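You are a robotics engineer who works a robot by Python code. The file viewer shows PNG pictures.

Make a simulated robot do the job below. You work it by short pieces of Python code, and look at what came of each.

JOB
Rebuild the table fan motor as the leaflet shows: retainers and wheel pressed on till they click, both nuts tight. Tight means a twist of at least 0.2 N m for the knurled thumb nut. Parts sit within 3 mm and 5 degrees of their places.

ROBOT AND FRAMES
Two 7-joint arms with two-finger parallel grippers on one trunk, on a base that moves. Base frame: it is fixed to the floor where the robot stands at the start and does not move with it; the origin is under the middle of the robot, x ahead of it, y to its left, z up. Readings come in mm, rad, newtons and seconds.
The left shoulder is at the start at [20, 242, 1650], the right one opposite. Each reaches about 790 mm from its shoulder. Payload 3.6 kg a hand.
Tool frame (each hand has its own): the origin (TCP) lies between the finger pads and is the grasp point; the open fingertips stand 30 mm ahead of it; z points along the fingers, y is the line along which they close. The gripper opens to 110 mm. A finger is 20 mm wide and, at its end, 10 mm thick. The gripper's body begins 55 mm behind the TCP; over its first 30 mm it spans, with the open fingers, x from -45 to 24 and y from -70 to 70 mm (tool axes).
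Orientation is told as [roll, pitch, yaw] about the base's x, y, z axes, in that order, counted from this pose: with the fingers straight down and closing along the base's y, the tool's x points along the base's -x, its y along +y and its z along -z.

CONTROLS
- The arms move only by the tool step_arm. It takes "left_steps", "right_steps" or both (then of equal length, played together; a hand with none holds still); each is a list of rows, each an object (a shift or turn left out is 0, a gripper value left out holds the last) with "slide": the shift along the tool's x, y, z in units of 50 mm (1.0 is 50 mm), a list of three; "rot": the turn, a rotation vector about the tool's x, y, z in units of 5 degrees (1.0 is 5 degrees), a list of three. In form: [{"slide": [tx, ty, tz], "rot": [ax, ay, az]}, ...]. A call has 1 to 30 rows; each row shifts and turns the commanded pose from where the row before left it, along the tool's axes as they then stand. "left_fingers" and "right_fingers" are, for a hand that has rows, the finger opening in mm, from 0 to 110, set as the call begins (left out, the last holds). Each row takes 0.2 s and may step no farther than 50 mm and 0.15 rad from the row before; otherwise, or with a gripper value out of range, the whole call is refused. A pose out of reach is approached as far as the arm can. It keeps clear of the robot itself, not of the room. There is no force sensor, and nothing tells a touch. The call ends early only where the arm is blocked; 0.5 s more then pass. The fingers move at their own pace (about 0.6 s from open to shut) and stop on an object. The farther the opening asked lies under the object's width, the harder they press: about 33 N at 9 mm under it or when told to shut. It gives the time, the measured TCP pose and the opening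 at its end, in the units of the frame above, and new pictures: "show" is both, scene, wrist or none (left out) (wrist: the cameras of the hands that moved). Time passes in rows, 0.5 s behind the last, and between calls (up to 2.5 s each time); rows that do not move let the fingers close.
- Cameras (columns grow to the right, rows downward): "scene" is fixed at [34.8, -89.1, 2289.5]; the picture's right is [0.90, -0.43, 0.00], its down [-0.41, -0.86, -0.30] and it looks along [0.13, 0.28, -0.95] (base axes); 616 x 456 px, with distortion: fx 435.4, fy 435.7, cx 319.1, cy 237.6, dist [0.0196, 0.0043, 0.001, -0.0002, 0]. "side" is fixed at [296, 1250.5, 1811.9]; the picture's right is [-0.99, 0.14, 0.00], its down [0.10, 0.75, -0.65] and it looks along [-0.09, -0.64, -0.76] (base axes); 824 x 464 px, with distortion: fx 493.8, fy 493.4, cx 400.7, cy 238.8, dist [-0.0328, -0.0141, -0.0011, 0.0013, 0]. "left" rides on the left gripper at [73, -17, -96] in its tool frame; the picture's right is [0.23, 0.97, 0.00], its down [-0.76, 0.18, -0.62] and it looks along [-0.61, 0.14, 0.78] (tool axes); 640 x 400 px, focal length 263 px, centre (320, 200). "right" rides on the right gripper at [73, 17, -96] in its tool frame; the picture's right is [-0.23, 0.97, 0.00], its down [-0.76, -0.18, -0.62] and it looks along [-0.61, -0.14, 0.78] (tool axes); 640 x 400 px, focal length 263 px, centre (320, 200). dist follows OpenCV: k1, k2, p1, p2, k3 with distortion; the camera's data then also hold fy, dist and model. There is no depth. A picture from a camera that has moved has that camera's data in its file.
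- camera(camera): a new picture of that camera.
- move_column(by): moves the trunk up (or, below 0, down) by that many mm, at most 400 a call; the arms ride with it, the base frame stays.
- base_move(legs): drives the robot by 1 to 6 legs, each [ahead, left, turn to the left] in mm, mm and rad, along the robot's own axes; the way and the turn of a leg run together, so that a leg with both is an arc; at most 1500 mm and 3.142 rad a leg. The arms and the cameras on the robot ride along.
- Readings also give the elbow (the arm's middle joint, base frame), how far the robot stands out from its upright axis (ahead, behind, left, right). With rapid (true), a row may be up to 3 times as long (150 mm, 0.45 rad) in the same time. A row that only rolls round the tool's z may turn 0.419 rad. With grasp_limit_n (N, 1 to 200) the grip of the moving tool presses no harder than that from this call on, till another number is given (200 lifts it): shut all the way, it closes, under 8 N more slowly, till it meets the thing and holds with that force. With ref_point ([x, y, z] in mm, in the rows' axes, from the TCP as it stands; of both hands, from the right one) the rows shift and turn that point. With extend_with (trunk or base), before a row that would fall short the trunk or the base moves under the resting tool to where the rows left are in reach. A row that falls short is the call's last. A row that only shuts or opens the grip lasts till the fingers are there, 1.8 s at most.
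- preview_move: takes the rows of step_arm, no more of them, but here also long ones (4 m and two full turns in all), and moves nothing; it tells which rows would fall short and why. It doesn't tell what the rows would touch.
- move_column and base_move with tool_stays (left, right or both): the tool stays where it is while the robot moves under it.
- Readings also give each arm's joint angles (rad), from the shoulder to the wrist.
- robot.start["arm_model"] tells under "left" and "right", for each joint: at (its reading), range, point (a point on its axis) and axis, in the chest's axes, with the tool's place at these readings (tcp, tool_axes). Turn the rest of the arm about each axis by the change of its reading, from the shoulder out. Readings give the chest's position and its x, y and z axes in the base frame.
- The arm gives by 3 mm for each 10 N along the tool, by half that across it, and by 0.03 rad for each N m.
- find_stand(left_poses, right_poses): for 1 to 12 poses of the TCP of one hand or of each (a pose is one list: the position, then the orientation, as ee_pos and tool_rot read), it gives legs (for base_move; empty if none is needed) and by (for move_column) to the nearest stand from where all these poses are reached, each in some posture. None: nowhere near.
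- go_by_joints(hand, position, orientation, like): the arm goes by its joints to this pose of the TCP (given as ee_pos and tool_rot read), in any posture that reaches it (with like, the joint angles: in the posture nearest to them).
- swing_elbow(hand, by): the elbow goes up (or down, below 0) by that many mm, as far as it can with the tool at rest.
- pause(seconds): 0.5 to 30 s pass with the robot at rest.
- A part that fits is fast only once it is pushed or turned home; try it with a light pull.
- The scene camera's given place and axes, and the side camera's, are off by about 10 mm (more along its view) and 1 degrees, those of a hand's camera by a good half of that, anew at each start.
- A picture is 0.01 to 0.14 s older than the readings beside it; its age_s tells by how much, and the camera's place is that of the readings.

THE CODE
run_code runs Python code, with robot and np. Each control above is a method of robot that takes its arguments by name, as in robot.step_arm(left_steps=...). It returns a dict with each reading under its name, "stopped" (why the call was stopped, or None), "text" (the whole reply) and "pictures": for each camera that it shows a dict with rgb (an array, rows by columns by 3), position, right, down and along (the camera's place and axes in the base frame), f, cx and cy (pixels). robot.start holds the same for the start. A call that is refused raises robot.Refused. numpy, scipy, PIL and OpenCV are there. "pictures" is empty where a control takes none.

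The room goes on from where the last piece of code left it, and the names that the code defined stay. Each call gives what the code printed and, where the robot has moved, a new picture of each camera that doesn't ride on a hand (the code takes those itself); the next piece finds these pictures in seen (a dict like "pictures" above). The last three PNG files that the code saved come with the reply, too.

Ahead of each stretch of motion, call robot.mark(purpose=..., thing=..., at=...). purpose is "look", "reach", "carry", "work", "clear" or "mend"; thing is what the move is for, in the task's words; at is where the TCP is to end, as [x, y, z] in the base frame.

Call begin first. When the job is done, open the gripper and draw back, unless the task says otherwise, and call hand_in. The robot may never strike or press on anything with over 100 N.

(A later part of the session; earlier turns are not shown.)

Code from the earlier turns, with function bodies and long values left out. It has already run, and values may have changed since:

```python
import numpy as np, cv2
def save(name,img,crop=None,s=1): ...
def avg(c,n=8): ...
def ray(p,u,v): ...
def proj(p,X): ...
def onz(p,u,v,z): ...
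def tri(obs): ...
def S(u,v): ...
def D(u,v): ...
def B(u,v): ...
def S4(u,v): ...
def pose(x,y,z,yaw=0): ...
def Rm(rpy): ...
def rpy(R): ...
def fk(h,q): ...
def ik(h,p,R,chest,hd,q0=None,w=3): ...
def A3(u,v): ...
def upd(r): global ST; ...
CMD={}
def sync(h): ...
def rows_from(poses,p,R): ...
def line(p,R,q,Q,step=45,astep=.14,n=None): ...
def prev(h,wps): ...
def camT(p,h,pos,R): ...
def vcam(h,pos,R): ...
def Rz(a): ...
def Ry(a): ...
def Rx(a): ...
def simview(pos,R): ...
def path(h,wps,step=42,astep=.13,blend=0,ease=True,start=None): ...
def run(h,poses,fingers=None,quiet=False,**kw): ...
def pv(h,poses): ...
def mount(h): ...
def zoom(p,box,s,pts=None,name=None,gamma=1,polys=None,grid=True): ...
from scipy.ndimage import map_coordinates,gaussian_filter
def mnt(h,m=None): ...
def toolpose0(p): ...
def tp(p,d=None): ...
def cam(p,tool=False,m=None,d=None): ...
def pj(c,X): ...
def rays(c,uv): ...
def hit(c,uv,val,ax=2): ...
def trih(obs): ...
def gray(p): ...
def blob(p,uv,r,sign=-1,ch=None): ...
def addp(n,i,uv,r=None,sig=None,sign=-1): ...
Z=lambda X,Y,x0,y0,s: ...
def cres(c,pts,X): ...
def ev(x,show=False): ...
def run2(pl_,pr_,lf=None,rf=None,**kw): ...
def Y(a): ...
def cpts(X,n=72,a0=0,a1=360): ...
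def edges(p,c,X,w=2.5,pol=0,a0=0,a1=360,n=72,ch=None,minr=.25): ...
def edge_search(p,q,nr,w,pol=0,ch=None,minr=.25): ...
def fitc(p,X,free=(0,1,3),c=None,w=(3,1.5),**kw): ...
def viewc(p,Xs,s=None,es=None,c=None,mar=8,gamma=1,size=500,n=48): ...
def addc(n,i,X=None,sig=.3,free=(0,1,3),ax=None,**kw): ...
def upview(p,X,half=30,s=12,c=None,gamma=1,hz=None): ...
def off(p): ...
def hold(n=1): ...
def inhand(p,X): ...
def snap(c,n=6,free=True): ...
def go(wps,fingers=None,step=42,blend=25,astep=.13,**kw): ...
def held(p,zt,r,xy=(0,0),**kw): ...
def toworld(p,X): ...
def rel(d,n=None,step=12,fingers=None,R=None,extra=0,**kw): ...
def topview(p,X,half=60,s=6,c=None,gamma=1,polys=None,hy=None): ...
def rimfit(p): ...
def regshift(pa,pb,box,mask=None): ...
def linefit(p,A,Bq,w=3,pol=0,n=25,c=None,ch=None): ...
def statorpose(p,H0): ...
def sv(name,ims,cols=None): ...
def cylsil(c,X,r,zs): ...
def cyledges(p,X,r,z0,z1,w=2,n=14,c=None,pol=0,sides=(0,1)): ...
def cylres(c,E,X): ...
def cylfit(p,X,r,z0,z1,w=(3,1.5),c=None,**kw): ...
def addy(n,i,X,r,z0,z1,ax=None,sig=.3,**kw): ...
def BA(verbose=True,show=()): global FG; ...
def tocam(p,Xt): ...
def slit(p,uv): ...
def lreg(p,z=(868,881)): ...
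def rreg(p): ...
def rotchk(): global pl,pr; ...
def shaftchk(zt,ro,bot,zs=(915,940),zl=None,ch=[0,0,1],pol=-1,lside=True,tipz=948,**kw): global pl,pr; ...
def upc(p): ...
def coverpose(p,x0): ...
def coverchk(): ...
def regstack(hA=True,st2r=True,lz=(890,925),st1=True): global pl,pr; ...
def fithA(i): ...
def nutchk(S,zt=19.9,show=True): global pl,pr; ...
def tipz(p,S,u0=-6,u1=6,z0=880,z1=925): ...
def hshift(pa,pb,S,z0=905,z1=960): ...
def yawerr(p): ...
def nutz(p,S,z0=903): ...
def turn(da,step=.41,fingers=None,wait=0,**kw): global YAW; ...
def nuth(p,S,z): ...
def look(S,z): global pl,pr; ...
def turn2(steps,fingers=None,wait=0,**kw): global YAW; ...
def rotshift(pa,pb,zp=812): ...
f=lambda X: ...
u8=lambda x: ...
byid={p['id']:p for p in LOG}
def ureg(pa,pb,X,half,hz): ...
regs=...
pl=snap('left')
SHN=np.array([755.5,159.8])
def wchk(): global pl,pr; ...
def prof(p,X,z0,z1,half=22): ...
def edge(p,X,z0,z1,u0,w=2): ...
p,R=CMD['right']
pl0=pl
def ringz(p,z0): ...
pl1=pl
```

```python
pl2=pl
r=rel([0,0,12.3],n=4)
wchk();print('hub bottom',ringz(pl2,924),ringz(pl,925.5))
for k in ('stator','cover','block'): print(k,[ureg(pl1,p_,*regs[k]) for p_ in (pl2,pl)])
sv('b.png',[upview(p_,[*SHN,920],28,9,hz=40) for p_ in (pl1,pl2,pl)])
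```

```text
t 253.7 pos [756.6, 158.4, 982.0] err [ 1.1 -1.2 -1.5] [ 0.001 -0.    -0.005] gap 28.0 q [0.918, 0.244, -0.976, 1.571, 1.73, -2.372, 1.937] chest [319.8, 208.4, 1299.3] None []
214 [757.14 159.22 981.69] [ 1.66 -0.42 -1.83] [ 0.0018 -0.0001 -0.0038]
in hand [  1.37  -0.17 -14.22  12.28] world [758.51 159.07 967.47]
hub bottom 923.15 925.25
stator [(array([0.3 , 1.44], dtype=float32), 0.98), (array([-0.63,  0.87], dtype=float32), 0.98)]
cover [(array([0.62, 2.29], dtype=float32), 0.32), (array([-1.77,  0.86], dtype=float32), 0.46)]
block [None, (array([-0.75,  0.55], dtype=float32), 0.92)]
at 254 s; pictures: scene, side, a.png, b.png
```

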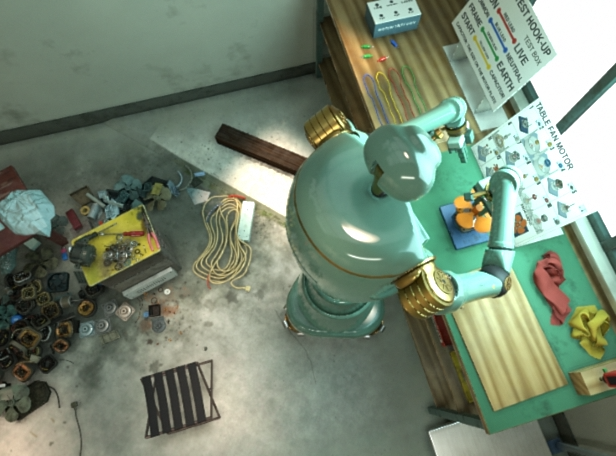

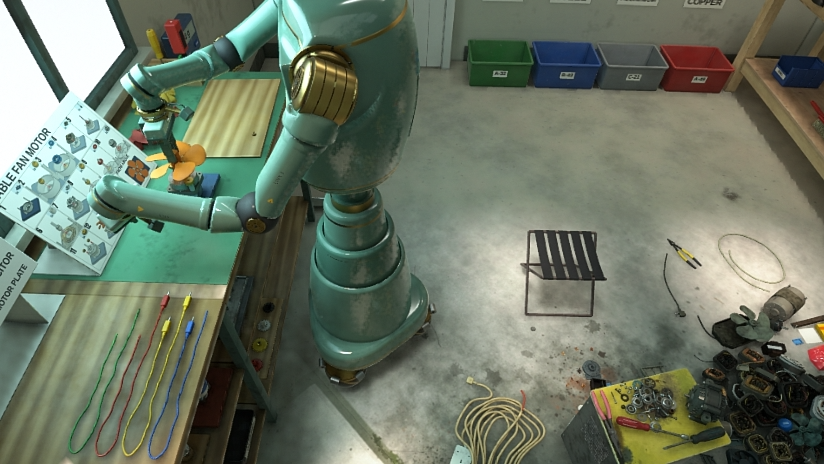

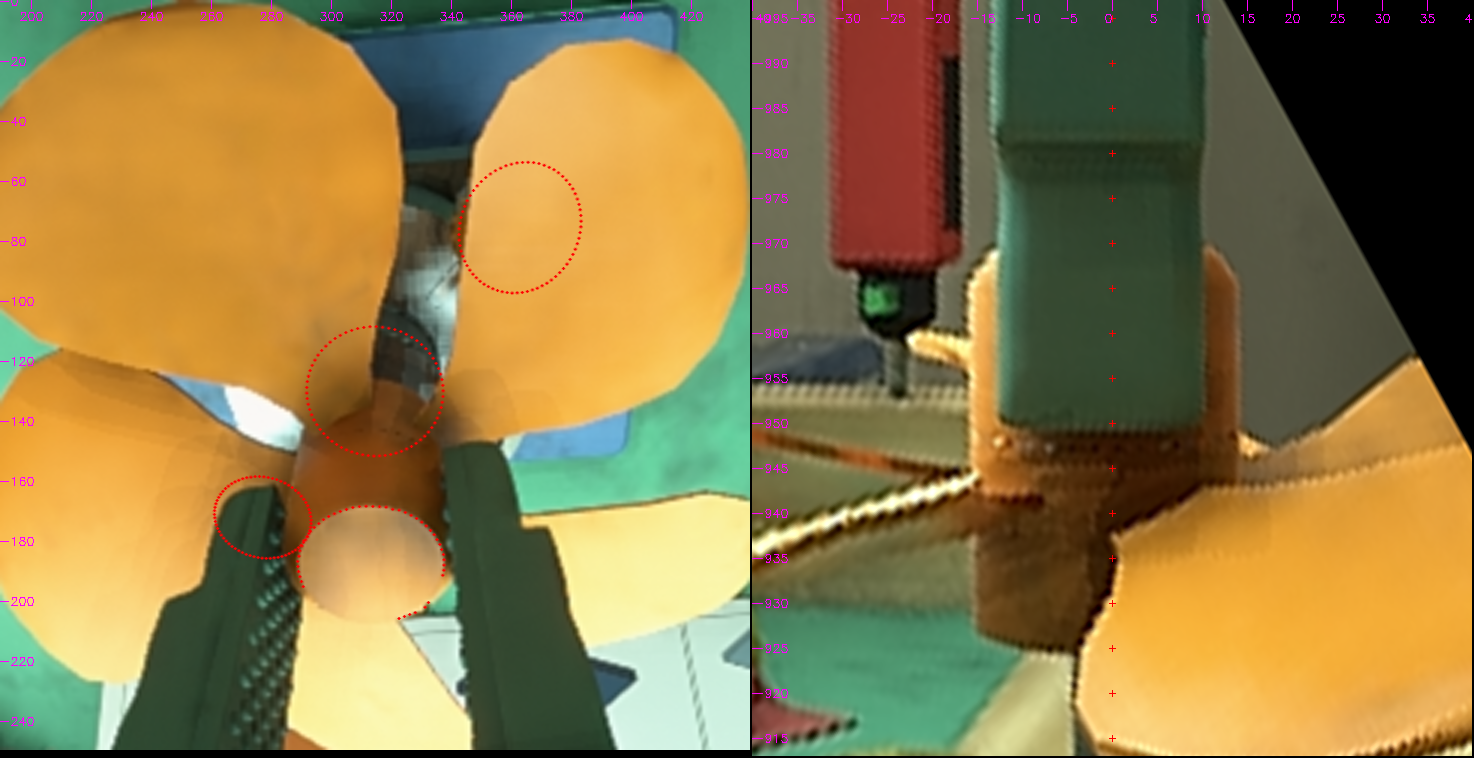

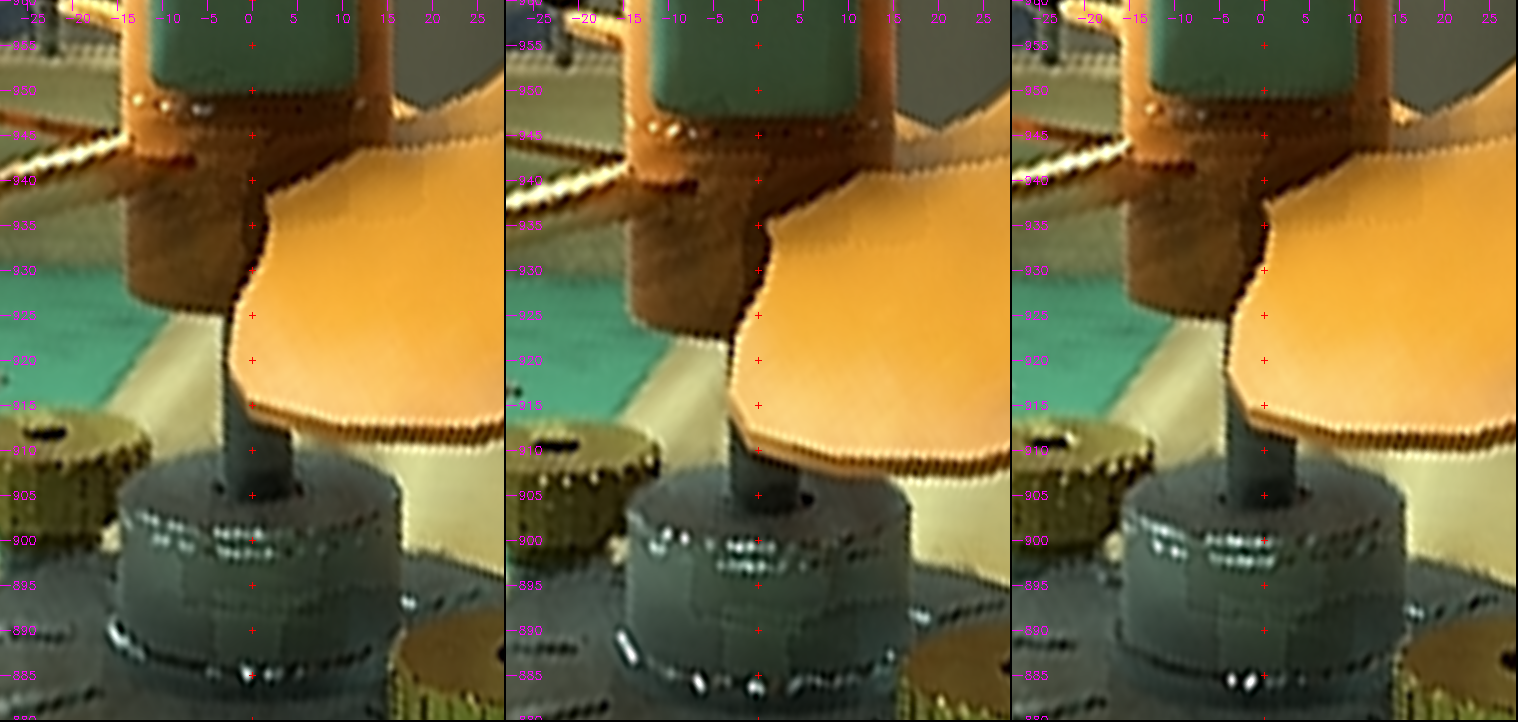

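```python
pl3=pl
r=rel([0,0,-4.8],n=2)
wchk();s_=ureg(pl1,pl,*regs['stator']);print('hub bottom',ringz(pl,924.7),s_)
def hubrel(p):
    a=ureg(pl1,p,[*SHN,940],15,9);b=ureg(pl1,p,*regs['stator']);c=ureg(pl1,p,[756,160,893],17,9);return a,b,c
for p_ in (pl2,pl3,pl): print(hubrel(p_))
```

```text
t 255.1 pos [756.1, 159.8, 979.5] err [0.6 0.2 0.8] [ 0.001 -0.001 -0.005] gap 28.0 q [0.913, 0.244, -0.974, 1.569, 1.719, -2.365, 1.93] chest [319.2, 207.6, 1299.6] None []
216 [756.5  160.13 980.05] [1.02 0.48 1.33] [ 0.0014 -0.0014 -0.0046]
in hand [  1.38  -0.18 -14.22  12.29] world [757.89 159.96 965.83]
hub bottom 923.9 (array([-0.61,  1.04], dtype=float32), 0.98)
((array([-0.44,  2.76], dtype=float32), 0.95), (array([0.3 , 1.44], dtype=float32), 0.98), (array([0.38, 1.27], dtype=float32), 0.7))
((array([-1.24,  0.58], dtype=float32), 0.95), (array([-0.63,  0.87], dtype=float32), 0.98), (array([-1.13,  0.91], dtype=float32), 0.66))
((array([-1.24,  2.  ], dtype=float32), 0.93), (array([-0.61,  1.04], dtype=float32), 0.98), (array([-0.76,  0.98], dtype=float32), 0.84))
at 255 s; pictures: scene, side, a.png
```

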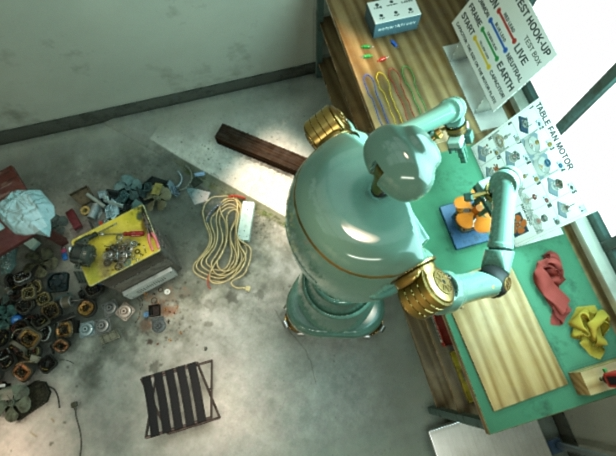

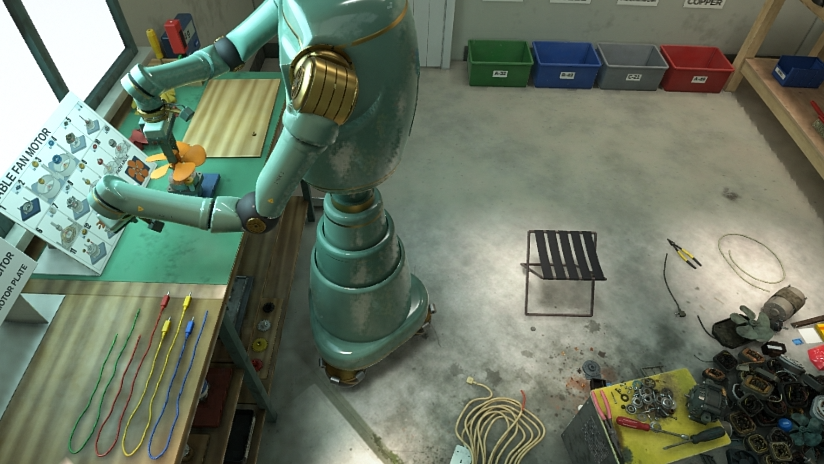

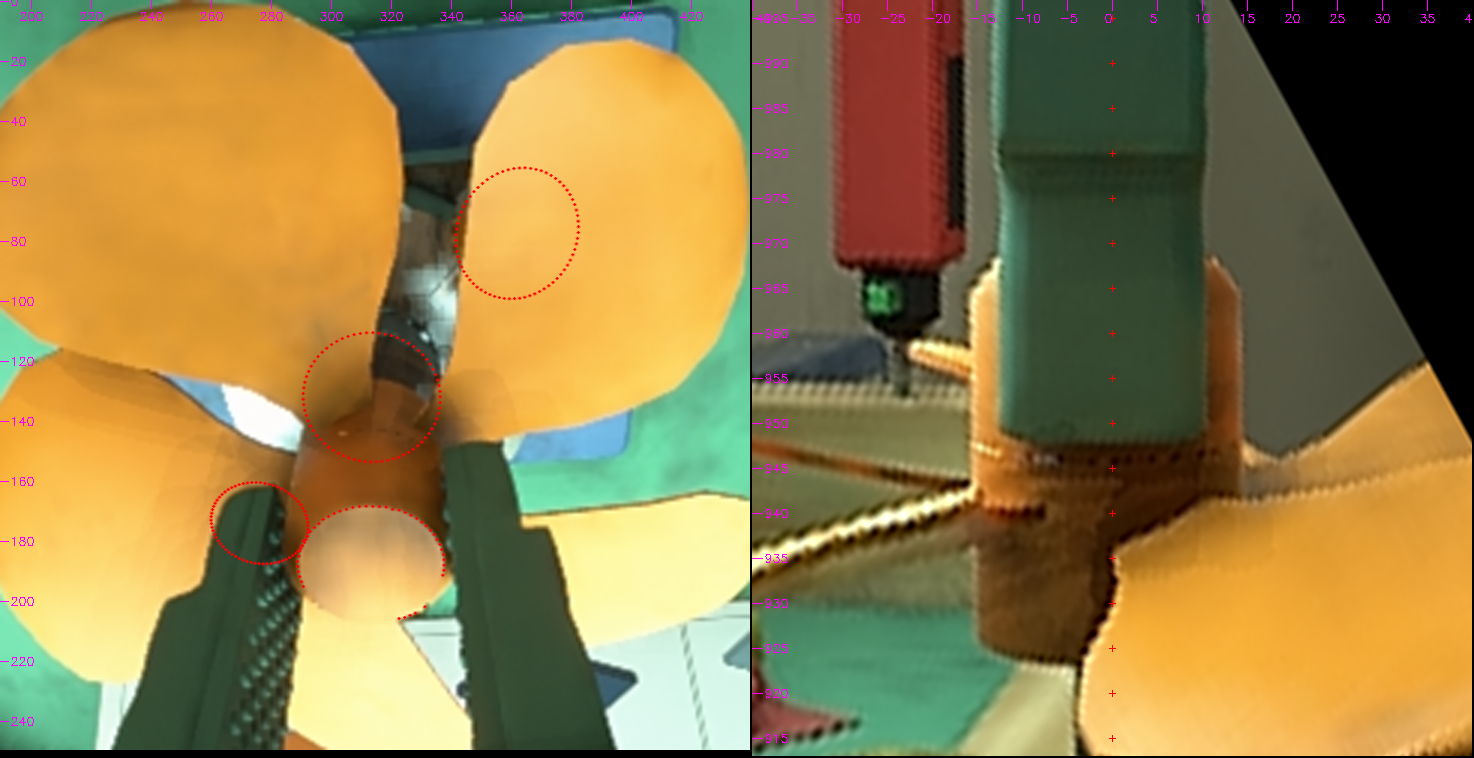

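```python
robot.mark(purpose='clear',thing='wheel',at=[665,10,1075])
p,R=CMD['right'];pL,RL=CMD['left']
ps=hold(1)+path('right',[(p+[0,0,62],R),([665,10,1075],R)],step=40,blend=22)
n=len(ps);w=np.r_[0,0,np.sin(np.linspace(0,np.pi,n))[1:-1]];s=np.cumsum(w)/w.sum()
psL=[(pL+np.array([-55,50,55.])*k,RL) for k in s]
a=dict(right_steps=rows_from(ps,p,R),left_steps=rows_from(psL,pL,RL))
print(n,len(psL),robot.preview_move(**a)['text'])
r=upd(robot.step_arm(**a,right_fingers=50,left_fingers=50));CMD['right']=ps[-1];CMD['left']=psL[-1]
print(r['stopped'],r['right_ee_pos'],r['left_ee_pos'],r['right_finger_gap'],r['left_finger_gap'])
pl=snap('left');pr=snap('right');sd=avg('side');sc=avg('scene')
sv('a.png',[upview(pl,[*SHN,890],100,4.2,hz=100),zoom(pr,(0,0,640,400),1.2)])
sv('b.png',[zoom(sd,(130,110,250,215),6),zoom(sc,(425,165,530,270),6)])
```

```text
9 9 every row is in reach
None [665.2, 10.7, 1074.4] [765.6, 411.3, 1000.5] 50.1 50.4
at 258 s; pictures: scene, side, a.png, b.png
```

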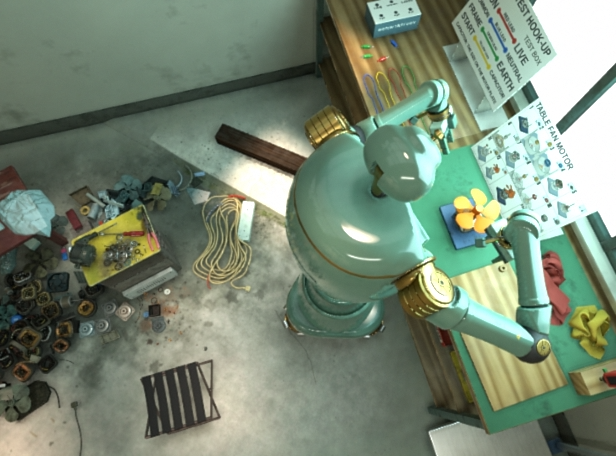

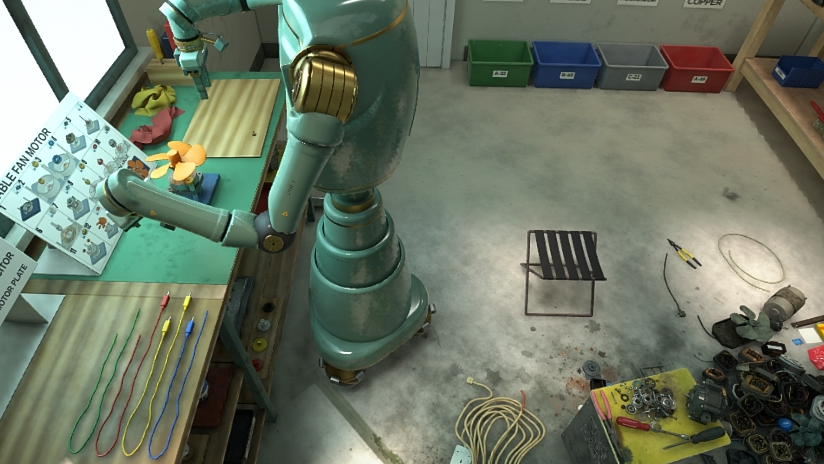

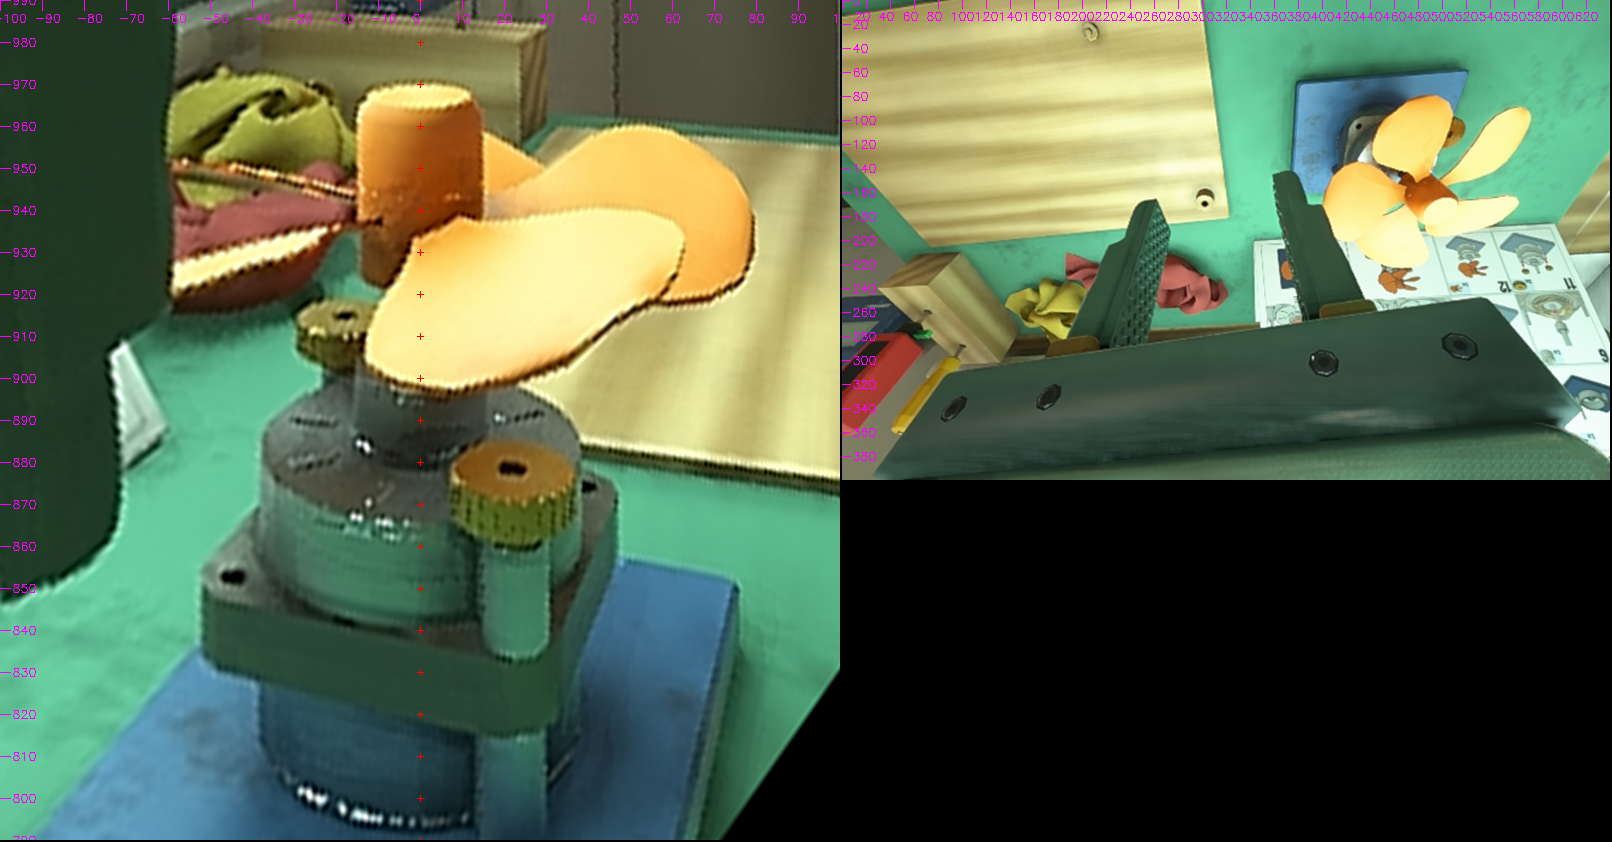

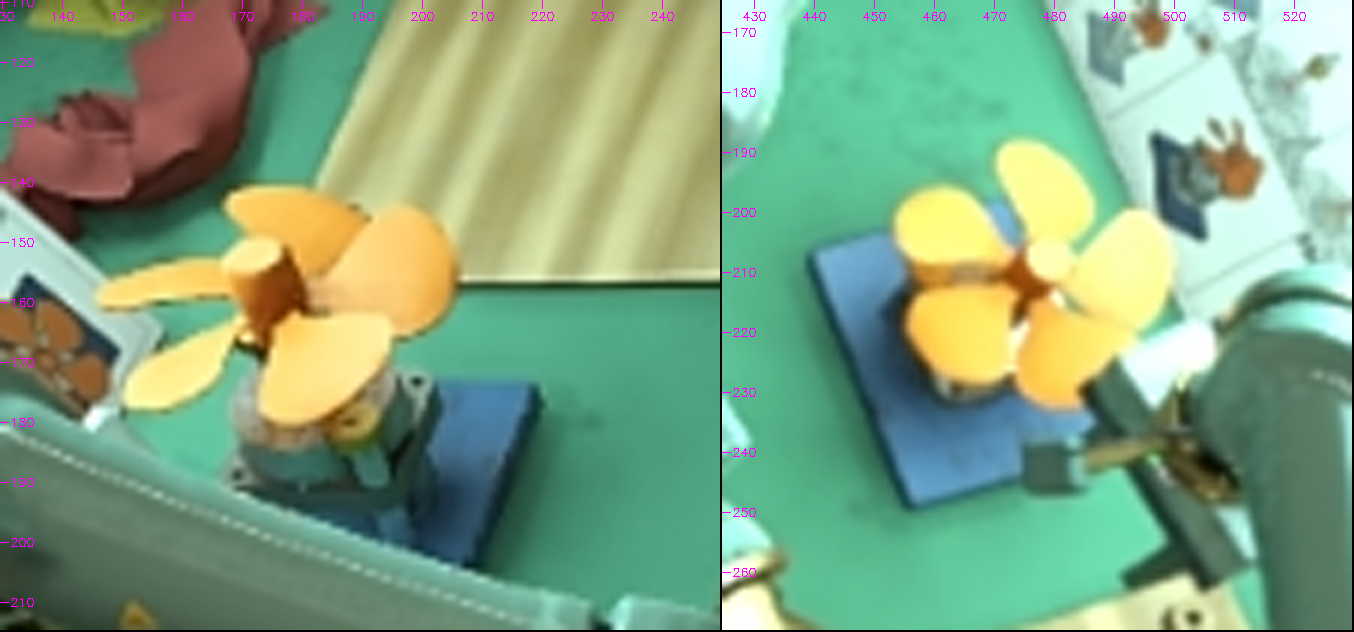

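```python
p1=byid[1];p3=byid[3]
X1=hit(cam(pr),[[207,27]],815)[0];X2=hit(cam(pr),[[302,166]],828)[0];print(X1,X2)
ims=[]
for X_ in (X1,X2):
    for p in (p1,pr):
        u=pj(cam(p),[X_])[0];ims.append(zoom(p,(u[0]-25,u[1]-28,u[0]+25,u[1]+28),7))
sv('a.png',ims)
sv('b.png',[zoom(pl,(0,0,640,400),2.2)])
Xw,e,rms=fitc(pr,[*SHN,966,12.2],free=(0,1,2),w=(4,2,1.5),ch=(0,.6,.4),pol=-1);print('hub top',Xw.round(1),rms)
print('hub edges',edge(pl,SHN,952,960,-14.7),edge(pl,SHN,956,961,14.8),edge(pl,SHN,925,931,-14.5))
```

```text
[592.26007491 -97.83396412 815.        ] [784.20998308 -39.6969485  828.        ]
hub top [759.5 162.6 964.   12.2] 0.1068683816573757
hub edges -15.1 14.75 -13.95
at 258 s; pictures: a.png, b.png
```

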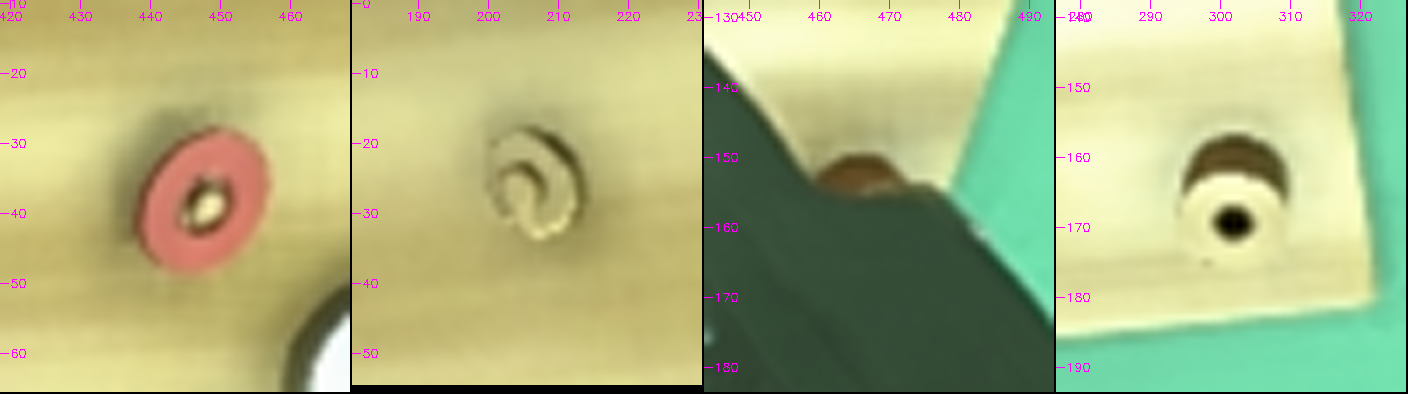

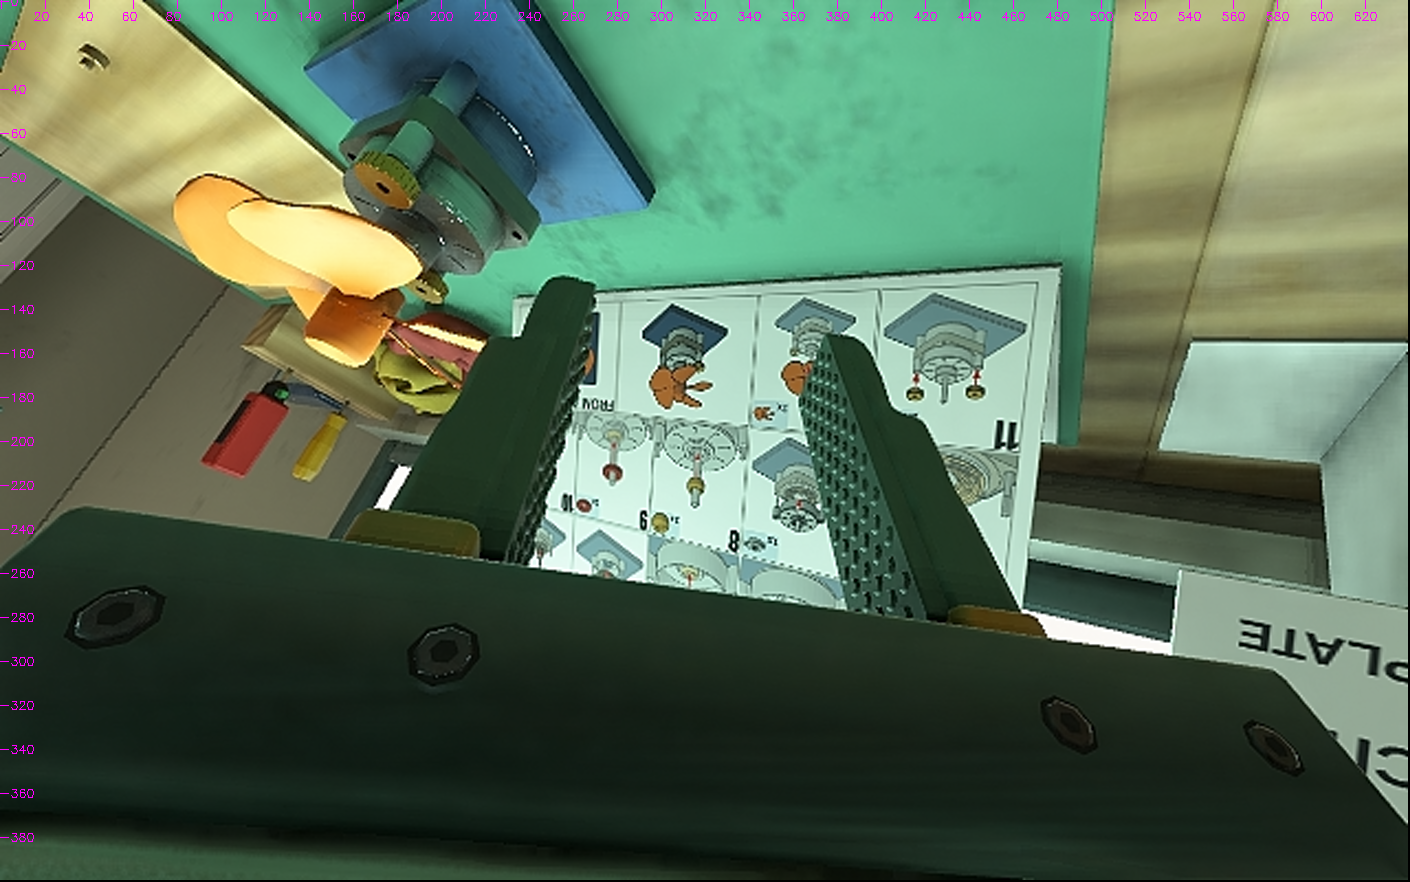

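Request:
hand_in()

```text
Handed in.
```

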